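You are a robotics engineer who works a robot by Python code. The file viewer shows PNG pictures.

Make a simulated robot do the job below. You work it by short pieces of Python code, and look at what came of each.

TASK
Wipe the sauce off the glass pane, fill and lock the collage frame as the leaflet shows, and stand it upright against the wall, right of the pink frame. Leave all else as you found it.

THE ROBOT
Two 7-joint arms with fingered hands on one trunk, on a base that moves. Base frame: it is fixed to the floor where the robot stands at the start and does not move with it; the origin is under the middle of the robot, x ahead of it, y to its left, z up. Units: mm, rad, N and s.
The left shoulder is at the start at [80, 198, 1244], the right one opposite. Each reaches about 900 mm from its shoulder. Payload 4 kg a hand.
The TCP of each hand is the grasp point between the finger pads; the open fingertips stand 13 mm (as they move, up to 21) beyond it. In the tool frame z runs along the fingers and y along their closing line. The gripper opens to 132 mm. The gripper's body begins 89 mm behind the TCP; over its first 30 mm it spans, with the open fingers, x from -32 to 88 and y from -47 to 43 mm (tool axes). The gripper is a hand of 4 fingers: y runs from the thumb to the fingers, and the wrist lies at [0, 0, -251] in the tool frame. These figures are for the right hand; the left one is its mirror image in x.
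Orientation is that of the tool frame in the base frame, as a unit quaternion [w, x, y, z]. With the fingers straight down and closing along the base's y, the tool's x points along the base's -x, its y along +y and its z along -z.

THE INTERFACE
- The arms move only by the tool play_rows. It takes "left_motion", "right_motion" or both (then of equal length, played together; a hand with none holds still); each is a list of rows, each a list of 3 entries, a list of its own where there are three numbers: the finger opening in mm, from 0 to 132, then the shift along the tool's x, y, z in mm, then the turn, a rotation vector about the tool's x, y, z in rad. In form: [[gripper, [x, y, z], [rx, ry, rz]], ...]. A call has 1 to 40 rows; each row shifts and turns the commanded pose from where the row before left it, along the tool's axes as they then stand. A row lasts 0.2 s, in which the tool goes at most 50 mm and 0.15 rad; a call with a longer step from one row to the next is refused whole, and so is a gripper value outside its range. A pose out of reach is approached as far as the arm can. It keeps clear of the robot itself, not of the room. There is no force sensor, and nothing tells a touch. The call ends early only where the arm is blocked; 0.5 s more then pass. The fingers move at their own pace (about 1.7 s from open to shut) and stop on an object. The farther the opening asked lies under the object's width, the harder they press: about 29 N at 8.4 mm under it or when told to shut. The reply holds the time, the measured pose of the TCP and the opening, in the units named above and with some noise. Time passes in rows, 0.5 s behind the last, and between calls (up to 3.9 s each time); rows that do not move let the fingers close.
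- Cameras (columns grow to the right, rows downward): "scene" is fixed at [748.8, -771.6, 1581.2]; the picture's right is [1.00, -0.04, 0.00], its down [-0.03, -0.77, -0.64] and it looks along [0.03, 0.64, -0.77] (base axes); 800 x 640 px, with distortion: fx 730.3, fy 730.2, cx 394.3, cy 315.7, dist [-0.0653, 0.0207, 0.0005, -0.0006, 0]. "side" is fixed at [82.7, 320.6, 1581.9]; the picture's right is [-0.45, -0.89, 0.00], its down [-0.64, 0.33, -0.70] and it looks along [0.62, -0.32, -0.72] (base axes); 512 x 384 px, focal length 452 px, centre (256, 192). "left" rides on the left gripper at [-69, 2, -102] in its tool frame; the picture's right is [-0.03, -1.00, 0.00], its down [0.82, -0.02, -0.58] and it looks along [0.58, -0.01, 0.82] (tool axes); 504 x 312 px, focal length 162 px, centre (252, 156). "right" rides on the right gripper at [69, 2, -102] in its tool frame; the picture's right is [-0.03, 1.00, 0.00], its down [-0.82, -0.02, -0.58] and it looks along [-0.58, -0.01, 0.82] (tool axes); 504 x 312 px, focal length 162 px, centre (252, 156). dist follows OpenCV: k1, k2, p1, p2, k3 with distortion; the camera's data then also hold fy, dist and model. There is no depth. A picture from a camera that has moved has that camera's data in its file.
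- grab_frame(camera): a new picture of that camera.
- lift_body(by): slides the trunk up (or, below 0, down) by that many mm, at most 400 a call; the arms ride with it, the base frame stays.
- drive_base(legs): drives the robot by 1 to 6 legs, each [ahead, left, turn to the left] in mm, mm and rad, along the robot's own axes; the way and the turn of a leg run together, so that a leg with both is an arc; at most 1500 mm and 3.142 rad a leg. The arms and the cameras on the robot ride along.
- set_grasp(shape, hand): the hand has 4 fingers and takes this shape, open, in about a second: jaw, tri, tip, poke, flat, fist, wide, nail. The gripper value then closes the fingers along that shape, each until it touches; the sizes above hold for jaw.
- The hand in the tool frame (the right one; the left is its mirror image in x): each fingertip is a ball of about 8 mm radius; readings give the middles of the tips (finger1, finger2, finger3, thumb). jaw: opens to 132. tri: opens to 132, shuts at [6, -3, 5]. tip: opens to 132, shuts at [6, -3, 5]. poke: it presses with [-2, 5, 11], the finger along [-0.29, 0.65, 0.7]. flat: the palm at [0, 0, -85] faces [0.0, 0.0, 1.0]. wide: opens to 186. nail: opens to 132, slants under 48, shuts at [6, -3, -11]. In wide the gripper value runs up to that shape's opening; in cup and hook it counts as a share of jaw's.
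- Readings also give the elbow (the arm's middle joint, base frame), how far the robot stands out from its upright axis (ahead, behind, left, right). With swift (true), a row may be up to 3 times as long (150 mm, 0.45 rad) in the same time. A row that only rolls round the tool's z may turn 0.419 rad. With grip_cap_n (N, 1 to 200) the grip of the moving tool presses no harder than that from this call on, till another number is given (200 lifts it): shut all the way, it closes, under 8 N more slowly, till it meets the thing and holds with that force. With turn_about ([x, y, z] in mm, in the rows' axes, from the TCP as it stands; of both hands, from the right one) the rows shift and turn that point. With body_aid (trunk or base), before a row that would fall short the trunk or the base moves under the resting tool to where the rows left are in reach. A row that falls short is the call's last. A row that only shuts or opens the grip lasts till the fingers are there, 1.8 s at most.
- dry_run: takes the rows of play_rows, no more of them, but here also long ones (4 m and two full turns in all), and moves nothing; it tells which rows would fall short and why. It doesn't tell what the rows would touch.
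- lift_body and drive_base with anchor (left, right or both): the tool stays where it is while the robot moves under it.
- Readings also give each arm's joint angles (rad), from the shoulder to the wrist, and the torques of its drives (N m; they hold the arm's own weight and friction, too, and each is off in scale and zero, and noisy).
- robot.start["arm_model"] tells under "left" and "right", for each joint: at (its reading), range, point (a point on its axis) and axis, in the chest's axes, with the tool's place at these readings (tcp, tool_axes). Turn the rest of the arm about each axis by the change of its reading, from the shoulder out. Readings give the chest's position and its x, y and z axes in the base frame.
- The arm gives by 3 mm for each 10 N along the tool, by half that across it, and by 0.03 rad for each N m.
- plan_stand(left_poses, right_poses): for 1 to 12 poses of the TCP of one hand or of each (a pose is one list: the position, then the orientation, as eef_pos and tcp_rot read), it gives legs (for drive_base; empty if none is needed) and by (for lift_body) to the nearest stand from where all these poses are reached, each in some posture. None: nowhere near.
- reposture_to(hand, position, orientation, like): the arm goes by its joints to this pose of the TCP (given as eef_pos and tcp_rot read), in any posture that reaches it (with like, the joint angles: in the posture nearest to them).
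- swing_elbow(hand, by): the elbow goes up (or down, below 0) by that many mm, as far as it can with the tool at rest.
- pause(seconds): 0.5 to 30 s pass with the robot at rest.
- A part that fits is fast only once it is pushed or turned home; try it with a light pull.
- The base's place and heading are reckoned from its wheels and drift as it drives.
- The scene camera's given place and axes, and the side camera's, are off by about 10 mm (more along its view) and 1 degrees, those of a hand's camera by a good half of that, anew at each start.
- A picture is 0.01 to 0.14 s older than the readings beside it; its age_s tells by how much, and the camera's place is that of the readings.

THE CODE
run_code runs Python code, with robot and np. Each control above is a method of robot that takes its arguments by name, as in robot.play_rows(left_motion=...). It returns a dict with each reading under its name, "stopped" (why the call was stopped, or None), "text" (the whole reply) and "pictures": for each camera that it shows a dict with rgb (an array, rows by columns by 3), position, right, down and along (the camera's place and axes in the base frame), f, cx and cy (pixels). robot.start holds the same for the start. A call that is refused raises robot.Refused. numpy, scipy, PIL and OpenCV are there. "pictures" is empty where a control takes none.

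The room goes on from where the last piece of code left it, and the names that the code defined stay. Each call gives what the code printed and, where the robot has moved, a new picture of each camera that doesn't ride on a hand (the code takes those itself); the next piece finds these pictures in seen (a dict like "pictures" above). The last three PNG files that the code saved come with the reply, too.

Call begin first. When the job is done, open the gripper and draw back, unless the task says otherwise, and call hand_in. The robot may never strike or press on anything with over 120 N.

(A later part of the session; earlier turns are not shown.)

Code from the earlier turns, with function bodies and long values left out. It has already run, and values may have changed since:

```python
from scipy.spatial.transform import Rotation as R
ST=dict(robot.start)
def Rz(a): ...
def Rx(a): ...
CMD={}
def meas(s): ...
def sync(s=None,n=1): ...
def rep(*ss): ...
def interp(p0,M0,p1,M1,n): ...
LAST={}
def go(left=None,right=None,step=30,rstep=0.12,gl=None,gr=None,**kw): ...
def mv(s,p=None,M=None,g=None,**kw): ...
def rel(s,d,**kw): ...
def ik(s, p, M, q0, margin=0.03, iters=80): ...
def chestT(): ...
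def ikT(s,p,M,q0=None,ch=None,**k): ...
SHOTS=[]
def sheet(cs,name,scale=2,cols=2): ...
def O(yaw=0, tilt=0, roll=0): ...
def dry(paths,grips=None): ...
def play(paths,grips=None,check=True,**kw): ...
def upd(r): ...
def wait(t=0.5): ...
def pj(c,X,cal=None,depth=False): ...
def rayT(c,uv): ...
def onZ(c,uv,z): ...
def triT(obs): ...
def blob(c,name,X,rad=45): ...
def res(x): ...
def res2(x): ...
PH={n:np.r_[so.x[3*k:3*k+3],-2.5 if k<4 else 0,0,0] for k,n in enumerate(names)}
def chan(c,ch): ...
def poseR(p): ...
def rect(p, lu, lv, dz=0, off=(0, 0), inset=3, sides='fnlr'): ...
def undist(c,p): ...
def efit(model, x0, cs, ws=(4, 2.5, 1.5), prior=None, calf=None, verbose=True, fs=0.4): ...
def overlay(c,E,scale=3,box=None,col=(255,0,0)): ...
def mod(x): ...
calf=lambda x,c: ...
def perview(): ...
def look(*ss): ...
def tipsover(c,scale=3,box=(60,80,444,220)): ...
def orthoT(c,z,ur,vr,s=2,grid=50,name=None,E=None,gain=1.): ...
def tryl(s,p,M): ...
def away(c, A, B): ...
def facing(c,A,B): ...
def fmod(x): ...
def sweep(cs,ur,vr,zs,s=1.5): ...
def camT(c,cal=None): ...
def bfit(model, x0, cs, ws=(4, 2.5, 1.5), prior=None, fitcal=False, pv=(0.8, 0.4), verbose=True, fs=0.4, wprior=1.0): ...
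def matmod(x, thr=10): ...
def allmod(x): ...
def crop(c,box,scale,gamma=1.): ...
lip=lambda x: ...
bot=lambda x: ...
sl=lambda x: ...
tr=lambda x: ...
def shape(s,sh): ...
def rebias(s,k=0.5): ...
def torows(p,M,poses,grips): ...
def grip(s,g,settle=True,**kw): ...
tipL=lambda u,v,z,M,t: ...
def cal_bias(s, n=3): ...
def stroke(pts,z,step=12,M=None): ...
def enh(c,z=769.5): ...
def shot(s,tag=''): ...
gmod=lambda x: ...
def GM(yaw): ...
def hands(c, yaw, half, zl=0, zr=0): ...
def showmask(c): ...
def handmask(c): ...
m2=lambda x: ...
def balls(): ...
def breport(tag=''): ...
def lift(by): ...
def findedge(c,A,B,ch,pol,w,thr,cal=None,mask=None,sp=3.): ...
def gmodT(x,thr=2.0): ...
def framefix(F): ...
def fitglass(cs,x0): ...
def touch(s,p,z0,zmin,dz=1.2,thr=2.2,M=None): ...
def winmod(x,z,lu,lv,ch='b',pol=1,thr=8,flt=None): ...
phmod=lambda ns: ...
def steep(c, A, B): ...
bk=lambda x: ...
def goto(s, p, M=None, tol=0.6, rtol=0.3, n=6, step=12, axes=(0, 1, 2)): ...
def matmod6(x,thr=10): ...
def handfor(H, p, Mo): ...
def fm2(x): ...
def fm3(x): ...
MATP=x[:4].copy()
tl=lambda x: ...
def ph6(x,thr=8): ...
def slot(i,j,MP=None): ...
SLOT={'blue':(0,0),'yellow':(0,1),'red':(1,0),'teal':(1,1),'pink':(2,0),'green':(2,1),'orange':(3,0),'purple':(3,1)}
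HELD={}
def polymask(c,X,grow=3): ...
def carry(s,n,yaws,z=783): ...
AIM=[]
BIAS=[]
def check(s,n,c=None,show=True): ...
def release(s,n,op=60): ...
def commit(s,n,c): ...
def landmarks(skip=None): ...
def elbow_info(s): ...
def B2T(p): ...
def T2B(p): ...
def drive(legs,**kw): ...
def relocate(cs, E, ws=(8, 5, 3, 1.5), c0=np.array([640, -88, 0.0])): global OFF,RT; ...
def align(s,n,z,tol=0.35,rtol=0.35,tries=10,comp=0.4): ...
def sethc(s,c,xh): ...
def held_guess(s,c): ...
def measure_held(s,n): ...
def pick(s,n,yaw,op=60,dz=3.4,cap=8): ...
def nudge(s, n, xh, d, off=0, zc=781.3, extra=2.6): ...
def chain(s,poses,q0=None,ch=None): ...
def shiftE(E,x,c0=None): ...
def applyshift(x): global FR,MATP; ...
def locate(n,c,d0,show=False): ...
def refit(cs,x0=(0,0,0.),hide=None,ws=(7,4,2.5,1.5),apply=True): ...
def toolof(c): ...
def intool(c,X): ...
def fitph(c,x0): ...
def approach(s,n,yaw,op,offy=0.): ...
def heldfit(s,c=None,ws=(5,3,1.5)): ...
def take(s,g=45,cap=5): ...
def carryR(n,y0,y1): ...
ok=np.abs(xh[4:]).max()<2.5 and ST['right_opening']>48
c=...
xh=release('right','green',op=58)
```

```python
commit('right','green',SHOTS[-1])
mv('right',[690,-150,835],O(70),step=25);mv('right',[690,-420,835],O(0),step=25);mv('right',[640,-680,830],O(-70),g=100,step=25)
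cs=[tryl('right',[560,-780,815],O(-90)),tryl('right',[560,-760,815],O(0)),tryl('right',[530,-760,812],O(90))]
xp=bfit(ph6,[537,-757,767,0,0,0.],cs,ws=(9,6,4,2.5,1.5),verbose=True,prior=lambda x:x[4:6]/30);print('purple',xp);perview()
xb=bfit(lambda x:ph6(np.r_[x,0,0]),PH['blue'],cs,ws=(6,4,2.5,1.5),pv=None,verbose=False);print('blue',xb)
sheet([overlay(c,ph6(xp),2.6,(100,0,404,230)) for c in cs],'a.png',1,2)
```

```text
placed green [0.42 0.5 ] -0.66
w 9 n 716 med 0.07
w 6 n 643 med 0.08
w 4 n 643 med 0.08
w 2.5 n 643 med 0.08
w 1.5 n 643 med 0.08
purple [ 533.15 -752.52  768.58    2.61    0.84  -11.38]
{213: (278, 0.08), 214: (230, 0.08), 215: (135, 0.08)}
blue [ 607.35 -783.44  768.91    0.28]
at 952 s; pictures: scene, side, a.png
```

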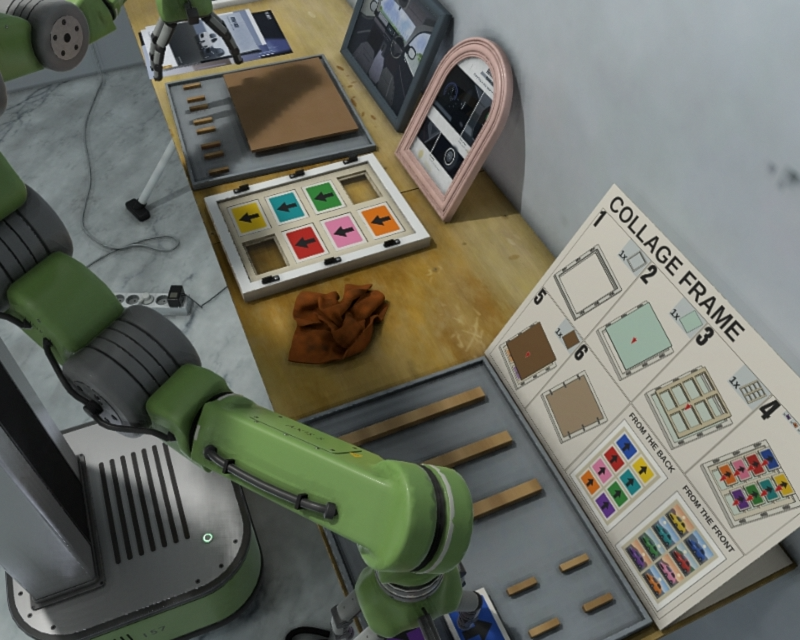

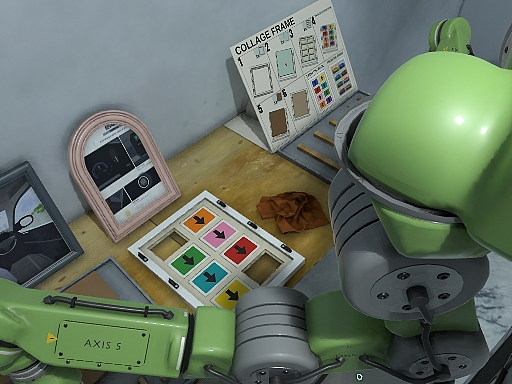

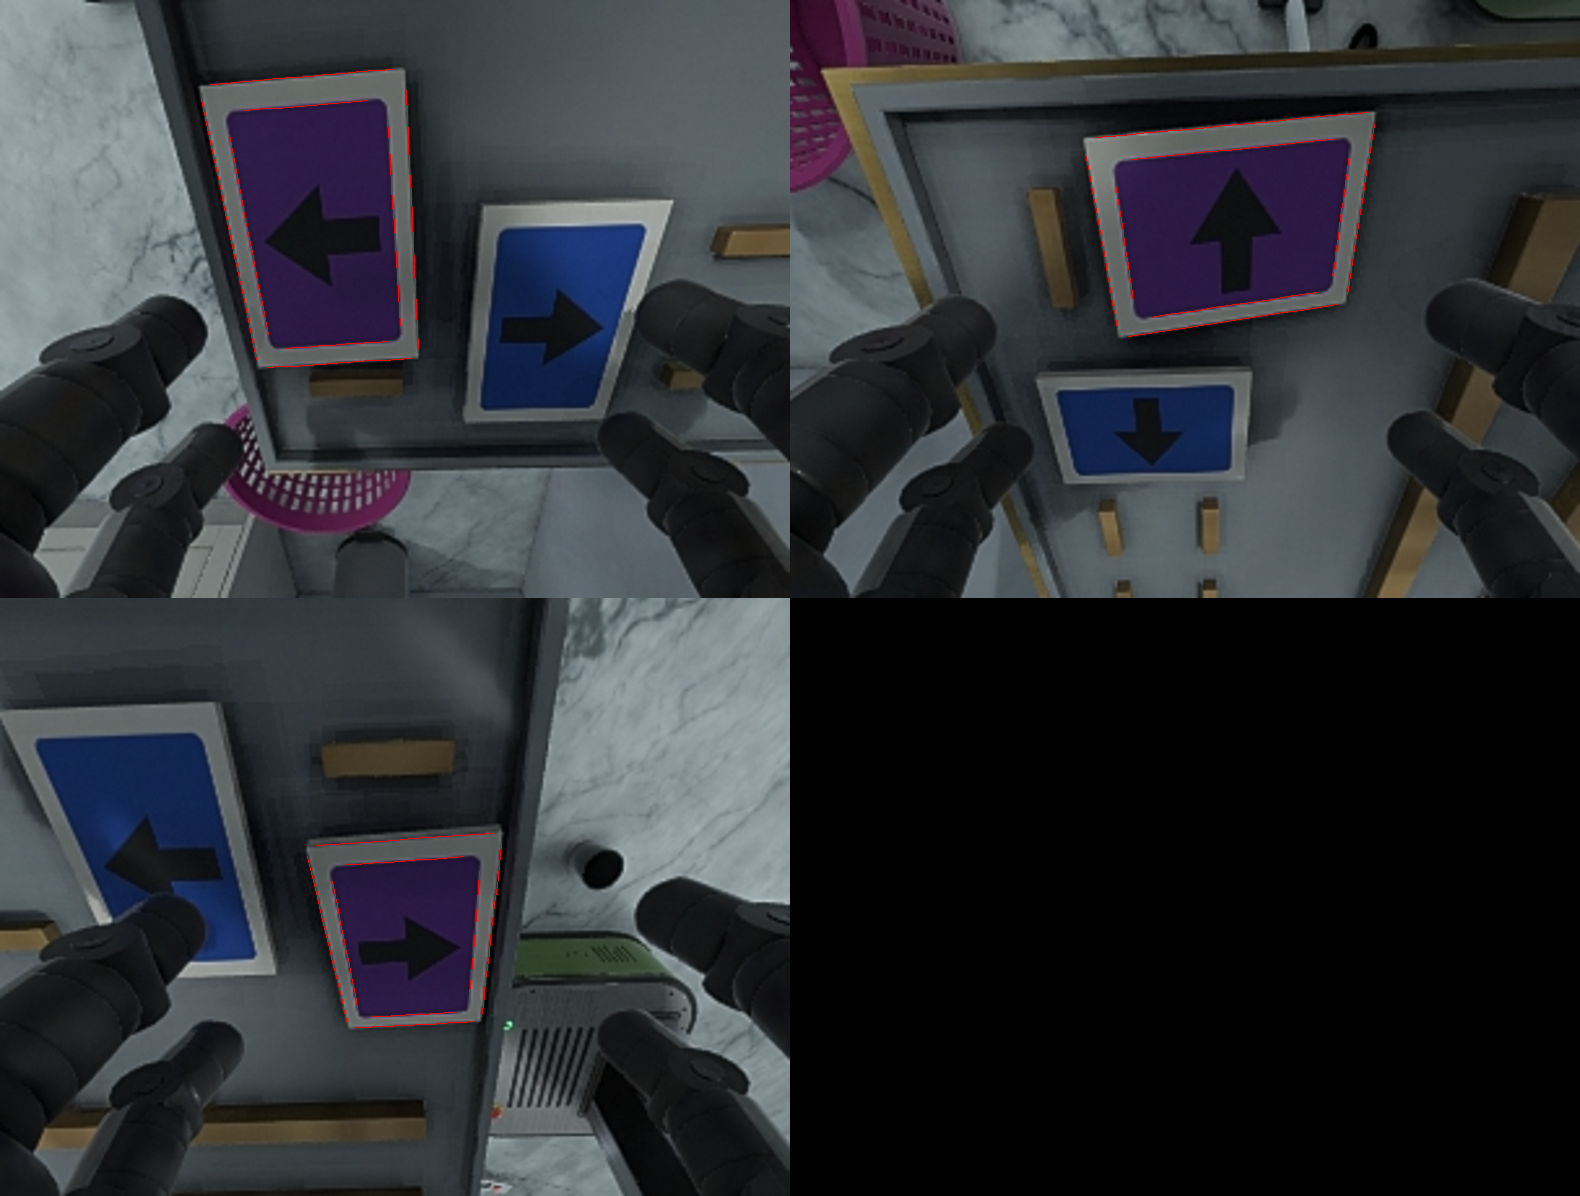

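```python
PH['blue']=xb
mv('right',[590,-770,825],O(0),step=25);mv('right',[607,-783,820],O(-90),g=60,step=25)
it=approach('right','blue',-90,58)
```

```text
seen [ 607.5  -783.34  768.75    0.39] in tool [-0.05  0.15 18.72] dyaw 0.06309013109409989
right p [ 608.67 -782.27  770.8 ] err [ 1.17  1.21 -1.48] rerr [ 0.03  0.16 -0.14] open 58.2 q [0.86 0.57 0.12 0.99 2.45 2.06 1.57]
now in tool [-0.11 -0.07  3.14]
at 967 s; pictures: scene, side, a.png
```

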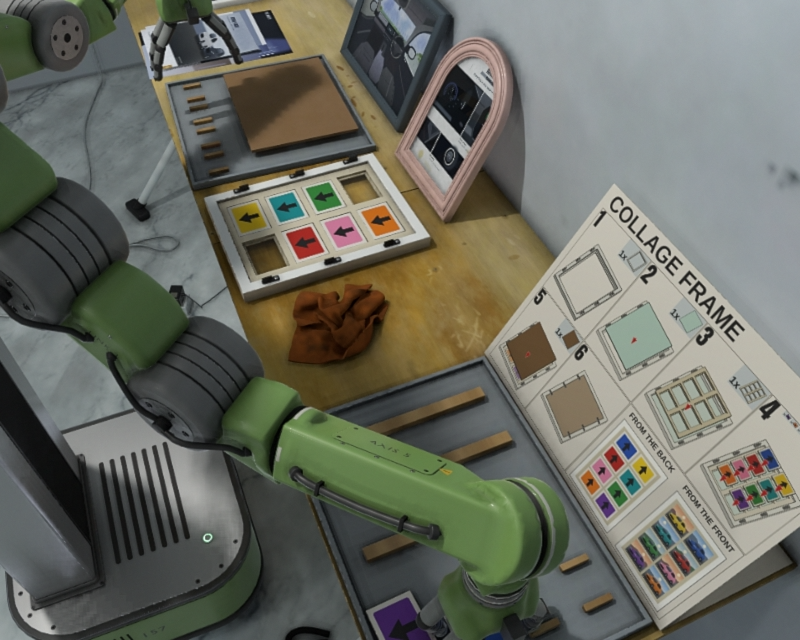

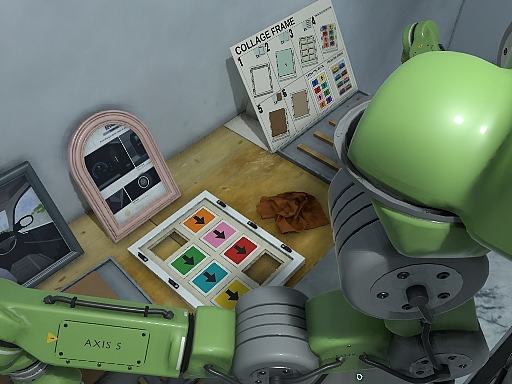

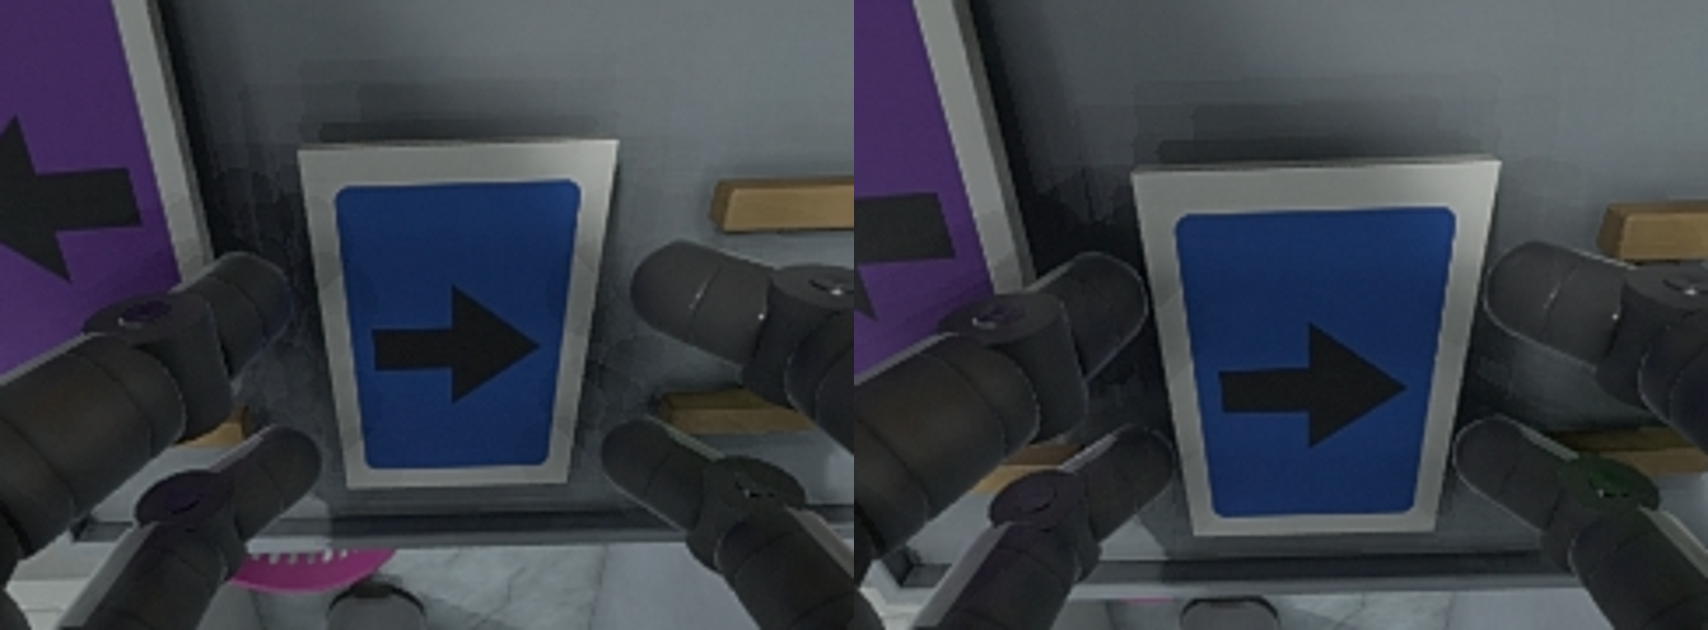

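```python
take('right')
def carryR(n,y0,y1):
    s='right';t=slot(*SLOT[n]);H=HELD[s];M1=O(y1+MATP[3]);pt=t-M1@H[0]
    mv(s,[min(CMD[s][0][0],700),CMD[s][0][1]+20,828],step=15)
    mv(s,[690,-520,832],O(y0+(y1-y0)*0.35),step=25)
    mv(s,[690,-260,832],O(y0+(y1-y0)*0.75),step=25)
    mv(s,np.r_[pt[0]+30 if pt[0]<600 else pt[0],pt[1],815],M1,step=25)
    rebias(s,0.5);mv(s,np.r_[pt[:2],798],step=10);rebias(s,0.4)
    AIM.clear();BIAS.clear();return heldfit(s)
if ST['right_opening']>48 and np.abs(HELD['right'][0][2]-3.5)<1.5:
    xh,c=carryR('blue',-90,90)
    if np.abs(xh[4:]).max()<2.5 and ST['right_opening']>48:
        e,xh,c=measure_held('right','blue');mv('right',np.r_[CMD['right'][0][:2]-e[:2]*0.7,787.5],step=4)
        e,xh,c=align('right','blue',787.5,comp=0.0,tries=7);rep('right')
    sheet([overlay(c,ph6(xh)+landmarks(),3.5,(100,20,404,240))],'b.png',1,1)
```

```text
grip 50.4
in hand [-0.18  0.12  3.12] tilt [ 0.26 -0.03] open 50.4 n 176 med 0.12
in hand [-0.22  0.09  3.14] tilt [-0.08 -0.02] open 50.4 n 141 med 0.12
in hand [-0.36  0.1   3.24] tilt [0.23 0.11] open 50.4 n 168 med 0.14
 offset [-0.3  -1.55 -0.11] height 30.1 tilt [ 0.06 -0.08] edges 7 0.15 | n 628 0.18
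 offset [ 0.19  0.88 -0.22] height 17.6 tilt [-0.01  0.12] edges 7 0.13 | n 574 0.16
 offset [ 0.15  0.41 -0.19] height 17.3 tilt [0.03 0.  ] edges 7 0.12 | n 578 0.16
 offset [ 0.83  0.33 -0.2 ] height 17.8 tilt [-0.02  0.06] edges 7 0.13 | n 587 0.14
 offset [-0.06 -0.04 -0.17] height 17.1 tilt [ 0.05 -0.01] edges 7 0.12 | n 589 0.16
final [-0.06 -0.04 -0.17]
right p [ 557.94 -138.04  786.3 ] err [-0.05  1.43 -1.2 ] rerr [-0.01  0.08 -0.33] open 50.4 q [-0.68 -0.22  0.72  1.37  2.25  2.38 -0.24]
at 990 s; pictures: scene, side, a.png, b.png
```

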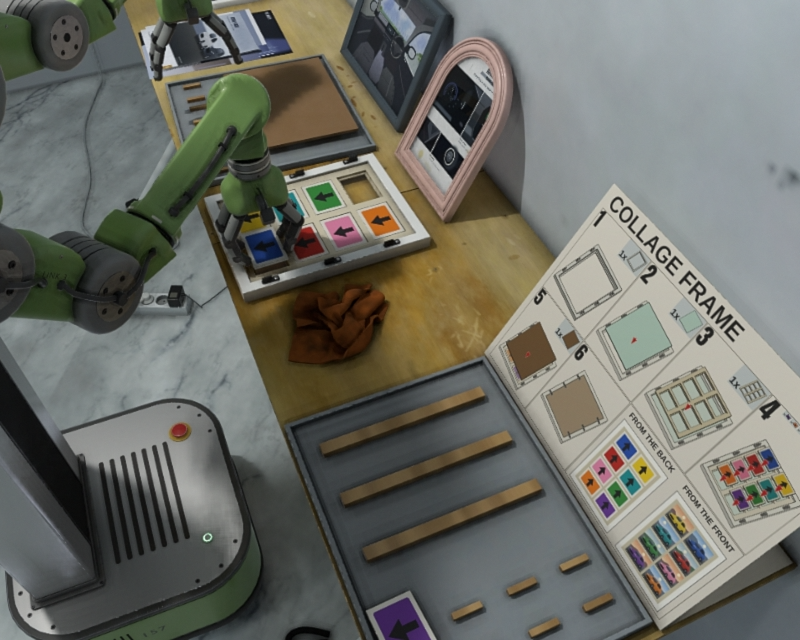

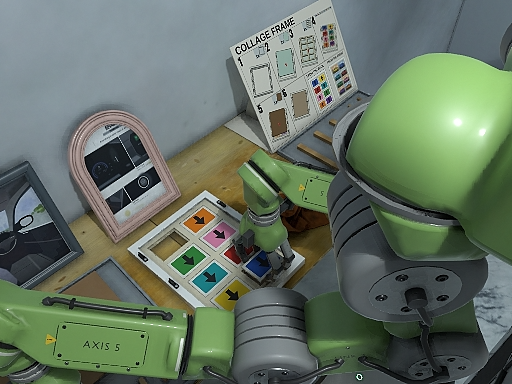

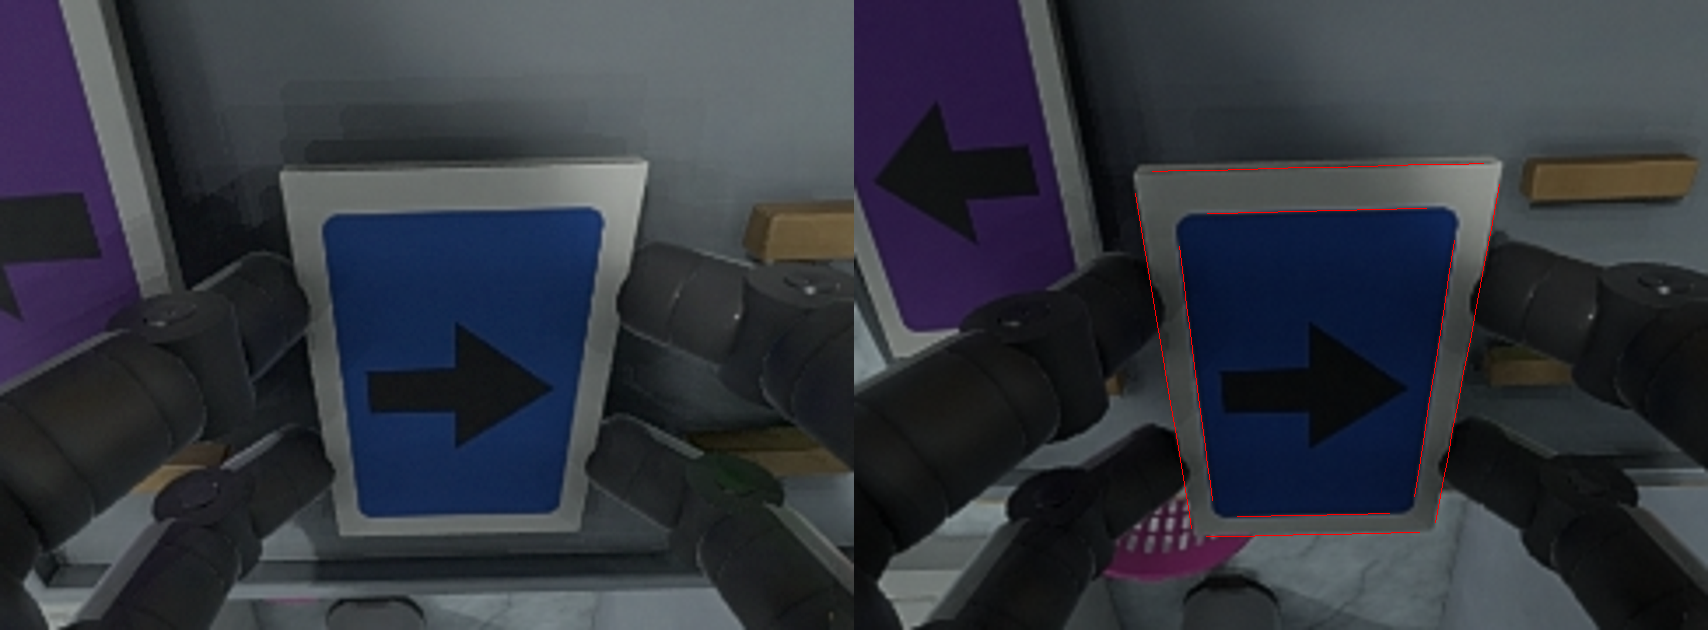

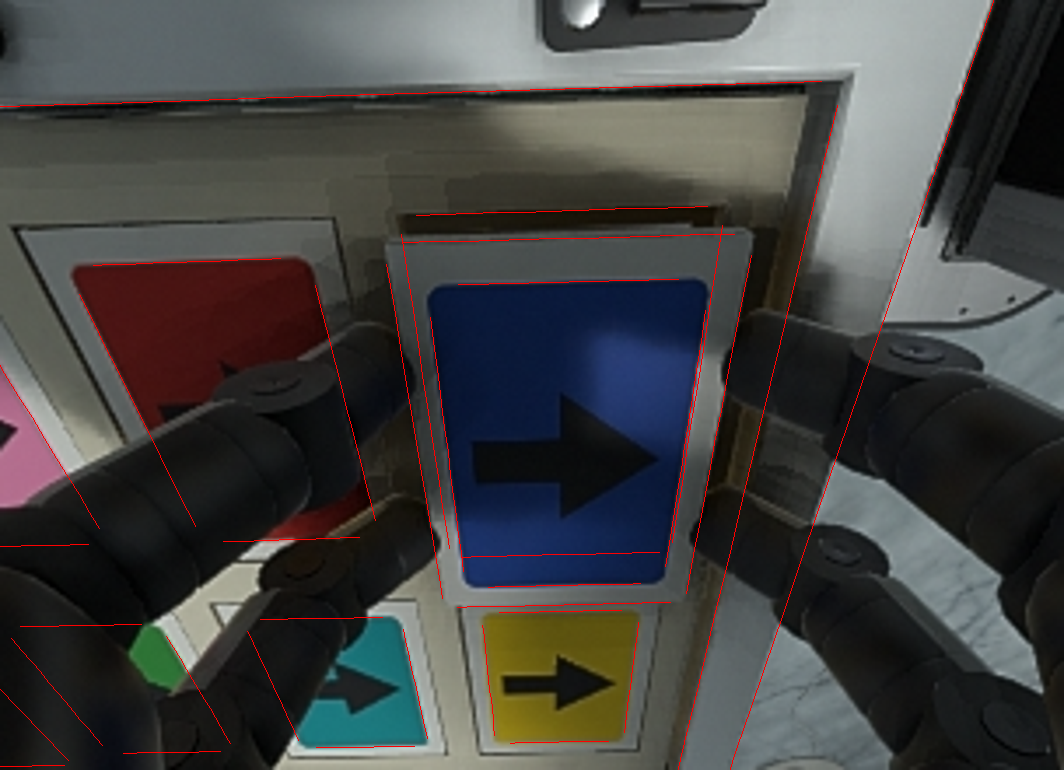

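```python
xh=release('right','blue',op=58)
```

```text
blue lies at [0.09 0.08] height 0.9 yaw 0.23 tilt [ 0.78 -0.31] sd [0.16 0.22 0.55 0.34 1.95 0.72] n 118
at 995 s; pictures: scene, side, a.png
```

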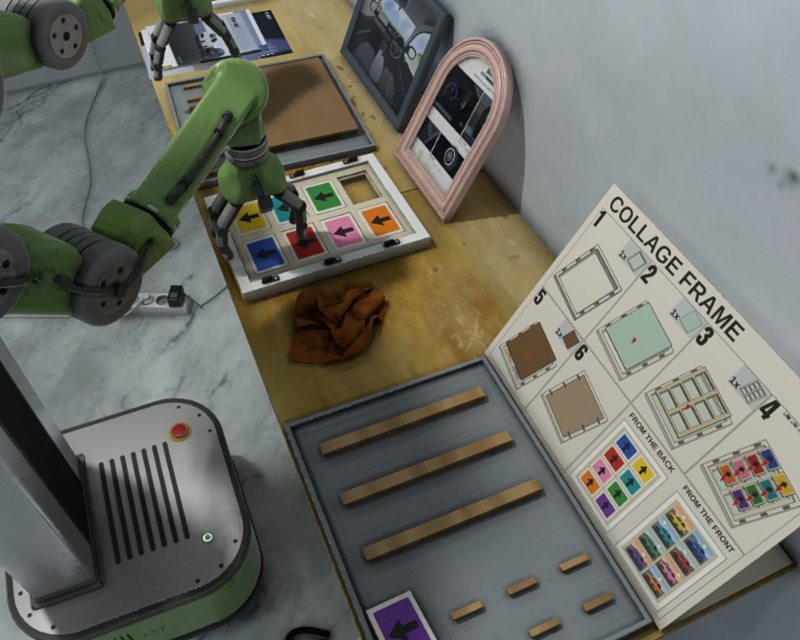

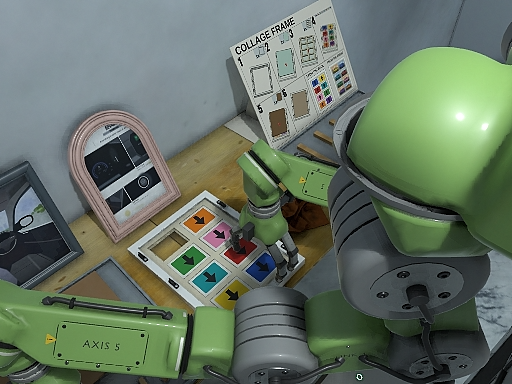

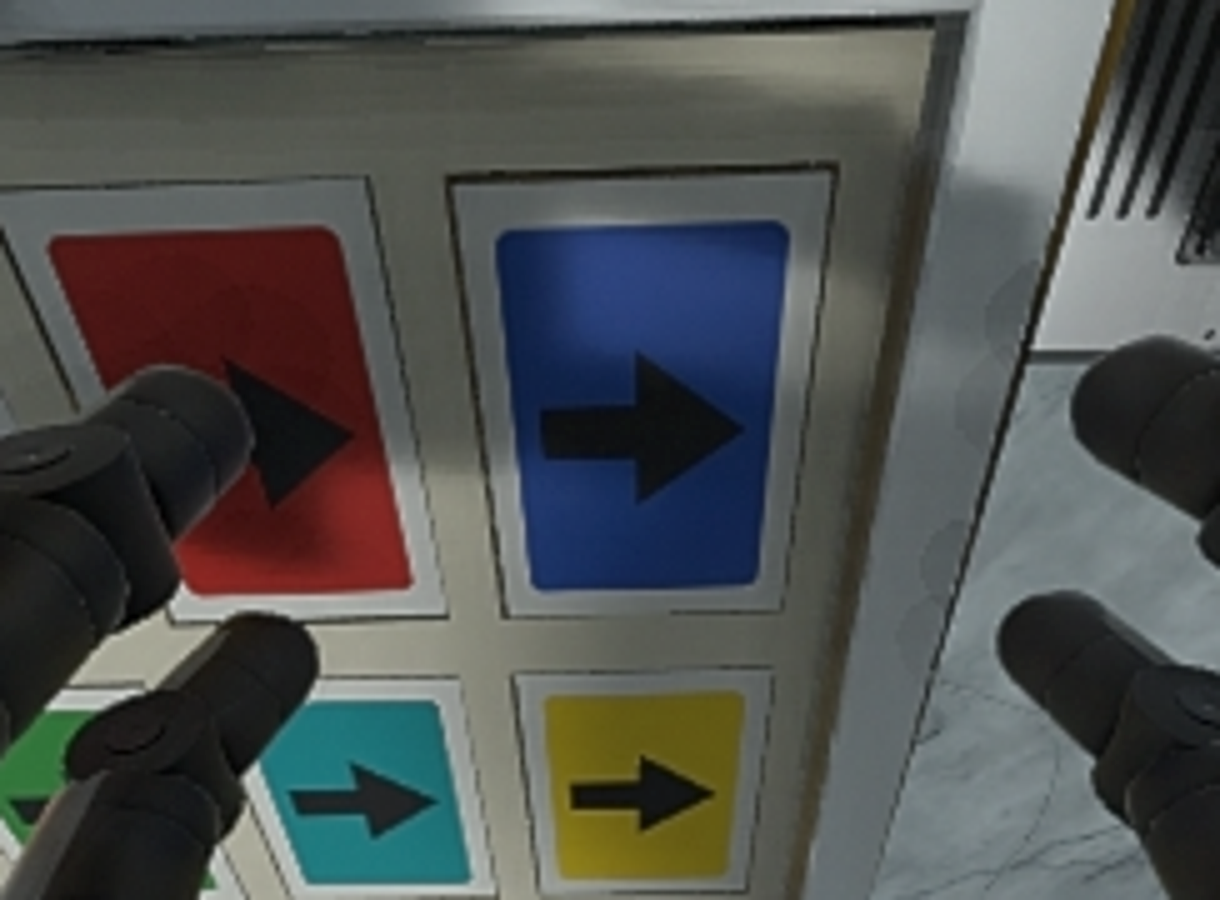

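```python
commit('right','blue',SHOTS[-1])
mv('right',[620,-150,835],step=20);mv('right',[690,-300,835],step=25);mv('right',[690,-520,835],step=25);mv('right',[600,-720,830],step=25)
ca=tryl('right',[525,-720,812],O(90));cb=tryl('right',[505,-745,805],O(90))
xp=bfit(ph6,xp,[ca,cb],ws=(6,4,2.5,1.5),verbose=False,prior=lambda x:x[4:6]/30);print('purple',xp);perview()
sheet([orthoT(c,764.3,(480,600),(-850,-690),s=5,grid=10,gain=1.5) for c in (ca,cb,SHOTS[214],SHOTS[213])],'a.png',1,2)
```

```text
placed blue [-0.01  0.38] 0.18
purple [ 533.2  -751.55  768.21    2.58    0.65  -11.22]
{227: (278, 0.12), 228: (246, 0.1)}
at 1006 s; pictures: scene, side, a.png
```

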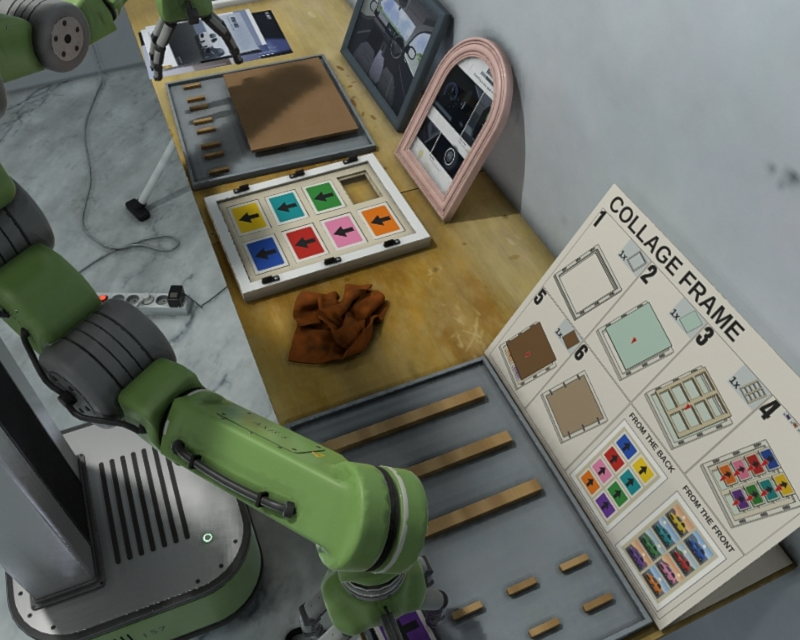

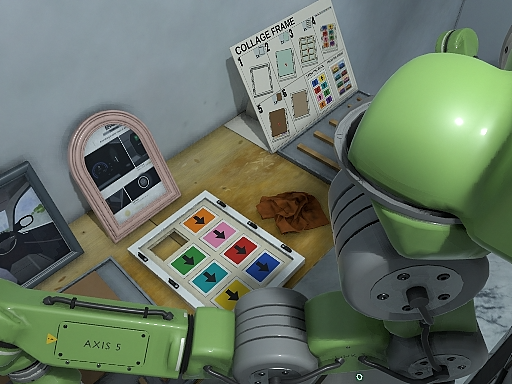

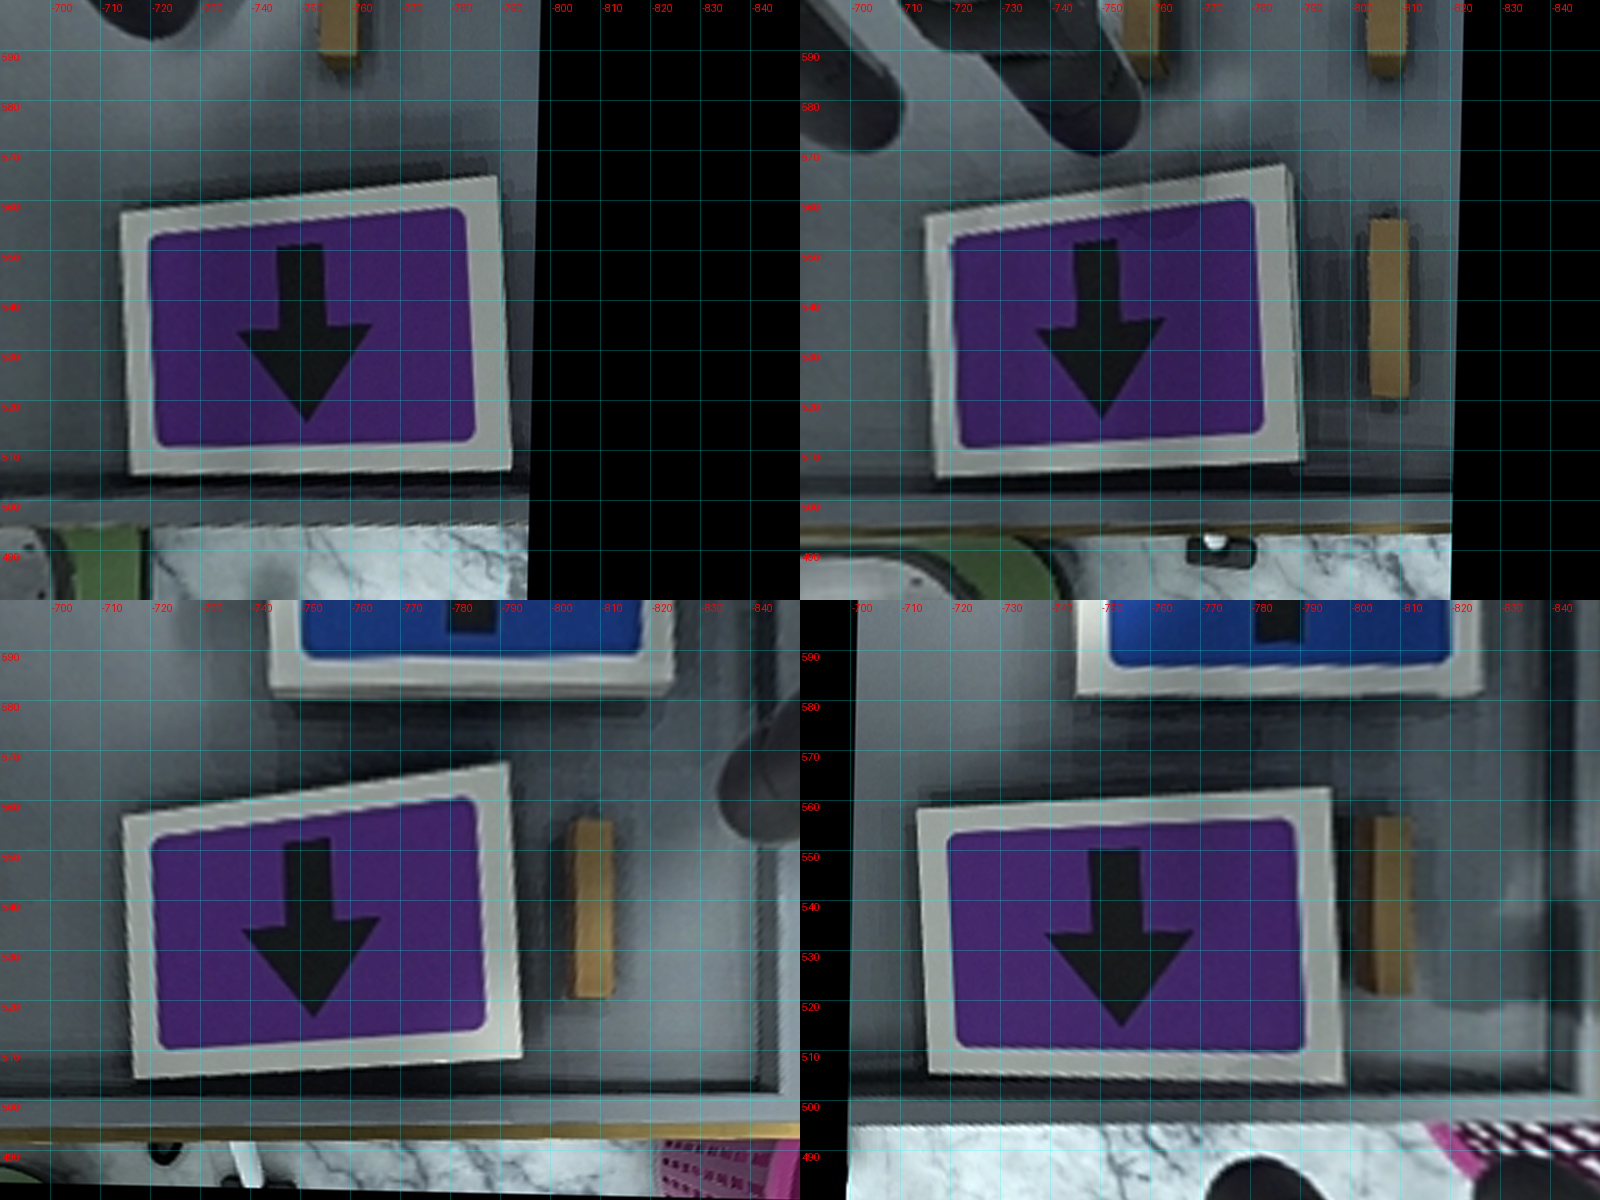

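```python
M=O(90+1.0)
mv('right',[539,-768.5,800],M,g=75,step=10);print(goto('right',[539,-768.5,790],M,tol=0.8,rtol=0.5));rebias('right',0.4)
path=[(np.array([539,-768.5,z]),M) for z in (786,782,778.6)]+[(np.array([u,-768.5,778.6]),M) for u in np.arange(540,558.6,1.0)]
play({'right':path});rep('right');c1=look('right')[0]
p=CMD['right'][0];play({'right':[(p+[-2,0,1],M),(p+[-5,0,5],M),(p+[-8,3,15],M),(p+[-10,12,25],M)]});c2=look('right')[0]
xp2=bfit(ph6,xp+[13,0,0,2,0,0],[c2],ws=(8,5,3,1.5),pv=None,verbose=False,prior=lambda x:x[4:6]/30);print('purple',xp2);perview()
sheet([crop(c1,(130,30,374,220),3.5,0.7),overlay(c2,ph6(xp2),3.5,(130,30,374,220))],'a.png',1,2)
```

```text
(array([-2.  ,  0.94,  0.3 ]), array([-0.13,  0.19, -0.22]), 5)
right p [ 558.09 -767.08  778.  ] err [ 0.09  1.42 -0.6 ] rerr [ 0.13 -0.19  0.1 ] open 74.8 q [ 0.92  0.17  0.7   0.81  2.44  2.08 -1.65]
purple [ 543.24 -750.11  768.26    5.99    1.09  -10.17]
{230: (146, 0.08)}
at 1020 s; pictures: scene, side, a.png
```

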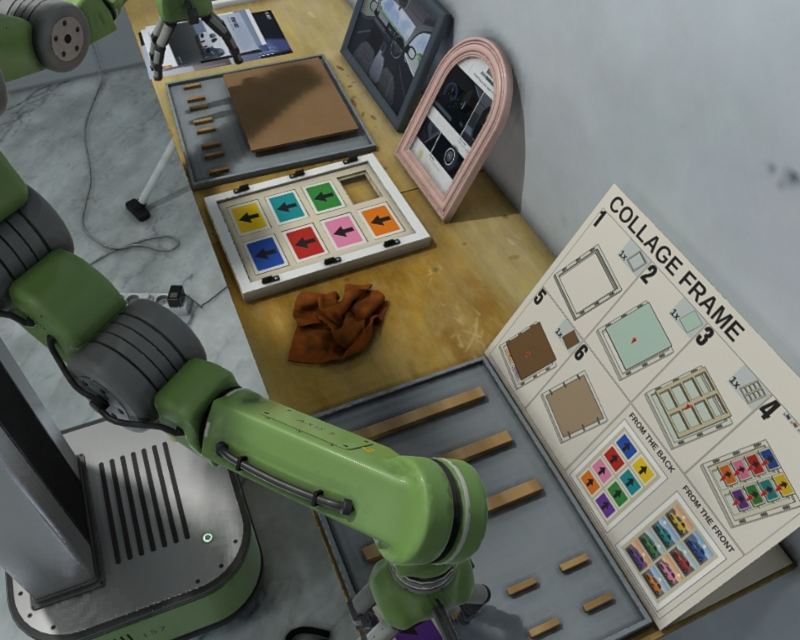

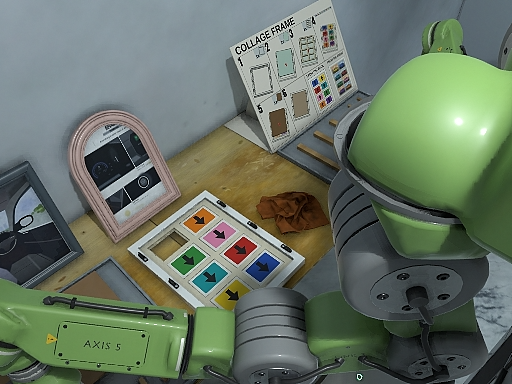

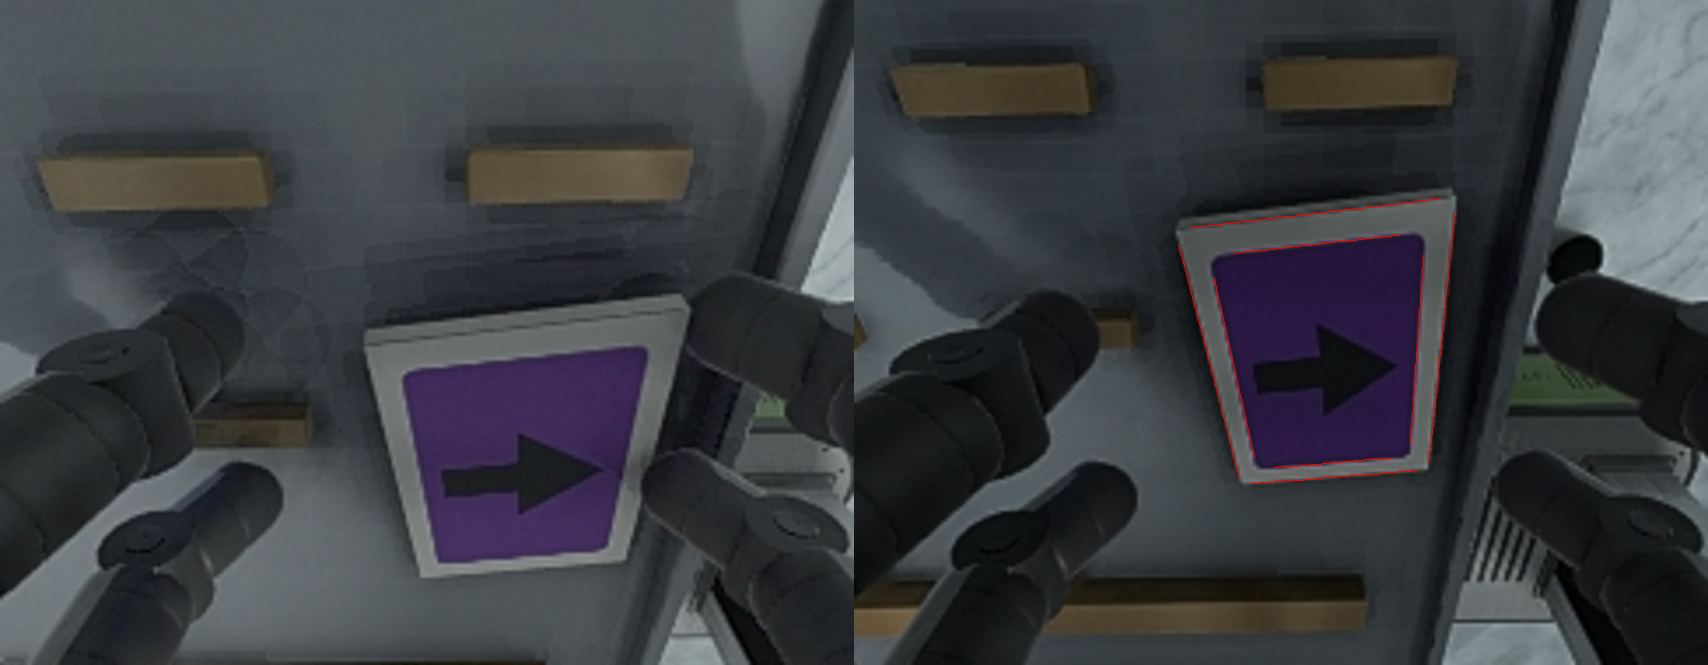

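```python
Rp=poseR(np.r_[xp2[:4],0.7,-10.6]);M=Rp@O(90)
def pp(x,Rp,sh,h): return x[:3]+Rp@np.array([sh,-14,3.1+h])
mv('right',pp(xp2,Rp,1,24),M,g=60,step=10);print(goto('right',pp(xp2,Rp,1,16),M,tol=0.9,rtol=0.4))
c=look('right')[0];x=bfit(ph6,xp2,[c],ws=(5,3,1.5),pv=None,verbose=False,prior=lambda x:(x[4:6]-[0.7,-10.6])/3);it=intool(c,x[:3]);p,Mh=toolof(c)
print(x,'in tool',it,'rel rot',np.degrees(R.from_matrix(Mh.T@poseR(x)@O(90)).as_rotvec()),'want',M.T@(xp2[:3]-pp(xp2,Rp,1,16)))
pm,Mm=CMD['right'];x0=np.r_[pm+Mm@it,x[3:]]
play({'right':[(pp(x0,Rp,sh,h),M) for sh,h in ((1,12),(1.8,9),(2.5,7),(3.2,5.5),(4,4),(4.7,2),(5.4,0))]});rep('right')
c1=look('right')[0];x1=bfit(ph6,x0+[2.5,0,0,0,0,0],[c1],ws=(5,3,1.5),pv=None,verbose=False,prior=lambda x:(x[4:6]-[0.7,-10.6])/3);p,Mh=toolof(c1)
print(x1,'in tool',intool(c1,x1[:3]),'rel rot',np.degrees(R.from_matrix(Mh.T@poseR(x1)@O(90)).as_rotvec()));sethc('right',c1,x1)
sheet([crop(c,(130,30,374,220),3.5,0.7),overlay(c1,ph6(x1),3.5,(130,30,374,220))],'a.png',1,2)
```

```text
(array([ 0.54, -0.42,  0.8 ]), array([0.02, 0.06, 0.3 ]), 1)
[ 543.5  -749.57  766.87    5.96    1.29  -10.24] in tool [-14.78   0.88  19.79] rel rot [-0.58 -0.53  0.16] want [-14.    1.   19.1]
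right p [ 550.19 -761.37  774.1 ] err [0.1  0.64 1.1 ] rerr [-0.09 -0.21 -0.09] open 59.8 q [ 0.87 -0.02  0.75  1.01  2.4   1.93 -1.61]
[ 545.21 -748.98  766.75    5.93    1.21  -10.06] in tool [-15.51   2.6    4.6 ] rel rot [-0.76 -0.64 -0.1 ]
at 1025 s; pictures: scene, side, a.png
```

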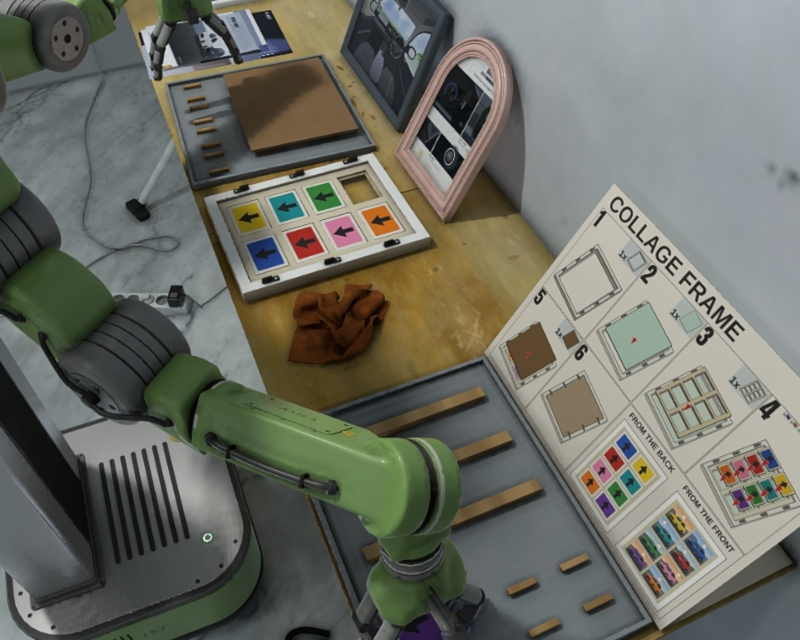

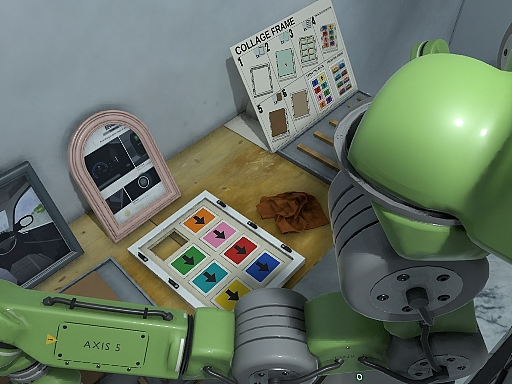

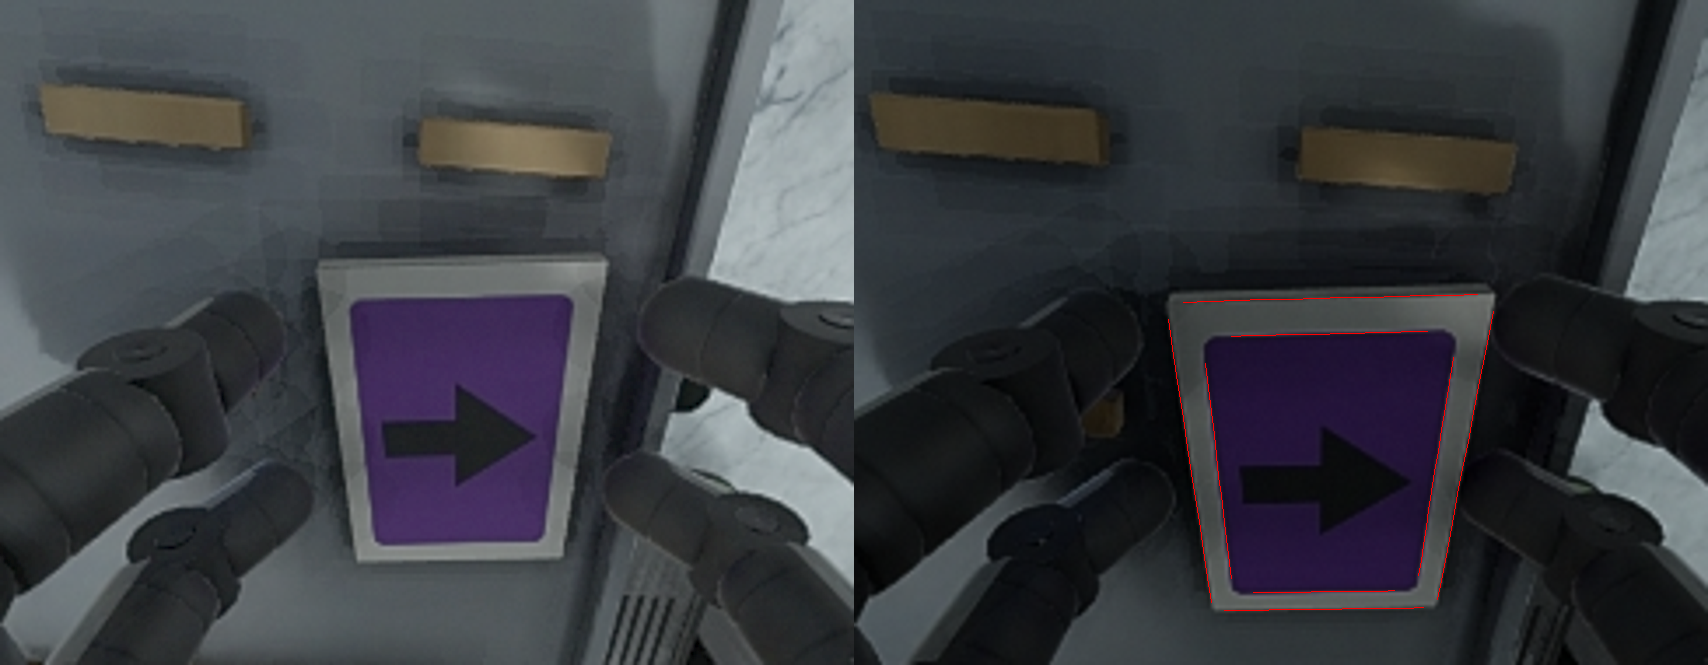

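```python
for k in range(3):
    it=intool(c1,x1[:3])
    if abs(it[2]-3.2)<0.6: break
    pm,Mm=CMD['right'];mv('right',pm+Mm@np.array([0.6*(it[0]+14),0,it[2]-3.2]))
    c1=look('right')[0];x1=bfit(ph6,x1,[c1],ws=(5,3,1.5),pv=None,verbose=False,prior=lambda x:(x[4:6]-[0.7,-10.6])/3);print(x1,'in tool',intool(c1,x1[:3]));rep('right')
sethc('right',c1,x1)
def heldfit(s,c=None,ws=(5,3,1.5)):
    c=c or look(s)[0];g=held_guess(s,c)
    xh=bfit(ph6,g,[c],ws=ws,pv=None,verbose=False,prior=lambda x:(x[4:6]-g[4:6])/4);p,Mh=toolof(c)
    HELD[s]=(intool(c,xh[:3]),Mh.T@poseR(xh));sethc(s,c,xh)
    print('in hand',HELD[s][0],'tilt',xh[4:],'open',ST[s+'_opening'],'n',len(LAST['so'].fun),'med',np.median(np.abs(LAST['so'].fun)).round(2));return xh,c
if abs(intool(c1,x1[:3])[2]-3.2)<0.8: take('right')
```

```text
[ 546.34 -748.11  767.19    5.76    1.29  -10.04] in tool [-14.97   2.47   4.29]
right p [ 550.92 -762.28  773.8 ] err [ 0.91 -0.9   2.34] rerr [-0.19 -0.29 -0.24] open 59.9 q [ 0.87 -0.03  0.75  1.01  2.41  1.93 -1.61]
[ 546.29 -748.15  767.18    5.76    1.33  -10.04] in tool [-14.99   2.38   4.4 ]
right p [ 550.83 -762.24  773.9 ] err [ 0.87 -1.23  3.62] rerr [-0.19 -0.29 -0.24] open 59.9 q [ 0.87 -0.03  0.75  1.01  2.41  1.93 -1.61]
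[ 545.08 -748.42  767.06    5.9     1.04  -10.01] in tool [-15.09   2.57   4.04]
right p [ 550.18 -761.68  774.  ] err [ 0.28 -1.02  5.01] rerr [-0.06 -0.62 -0.05] open 59.8 q [ 0.87 -0.02  0.75  1.01  2.41  1.93 -1.61]
at 1028 s; pictures: scene, side
```

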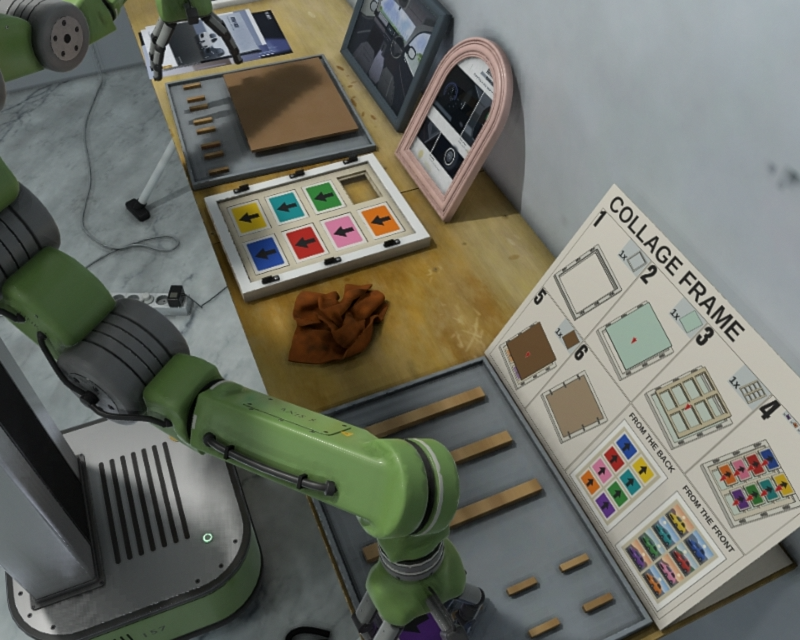

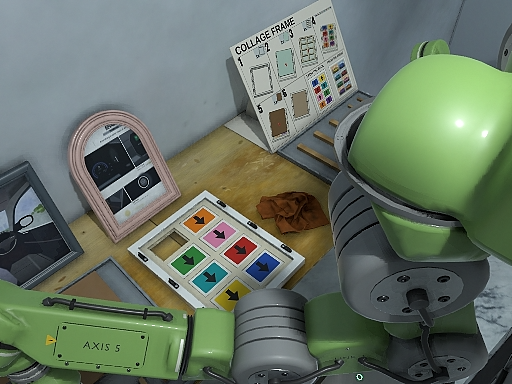

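```python
pm,Mm=meas('right');M2=Rz(0)@poseR(np.r_[xp2[:4],0.9,-9.2])@O(90)
mv('right',pm+[-0.3,0.5,-0.5],M2);rep('right')
c1=look('right')[0];x1=bfit(ph6,x1,[c1],ws=(5,3,1.5),pv=None,verbose=False,prior=lambda x:(x[4:6]-[0.7,-10.2])/3);print(x1,'in tool',intool(c1,x1[:3]));sethc('right',c1,x1)
if intool(c1,x1[:3])[2]<4.9: take('right',cap=4)
```

```text
right p [ 548.72 -761.89  774.9 ] err [-1.16 -0.7   1.4 ] rerr [-0.12 -0.22 -0.04] open 61.1 q [ 0.87 -0.01  0.76  0.98  2.4   1.96 -1.63]
[ 546.67 -748.54  768.13    5.94    1.04   -9.99] in tool [-14.57   2.14   5.24]
at 1029 s; pictures: scene, side
```

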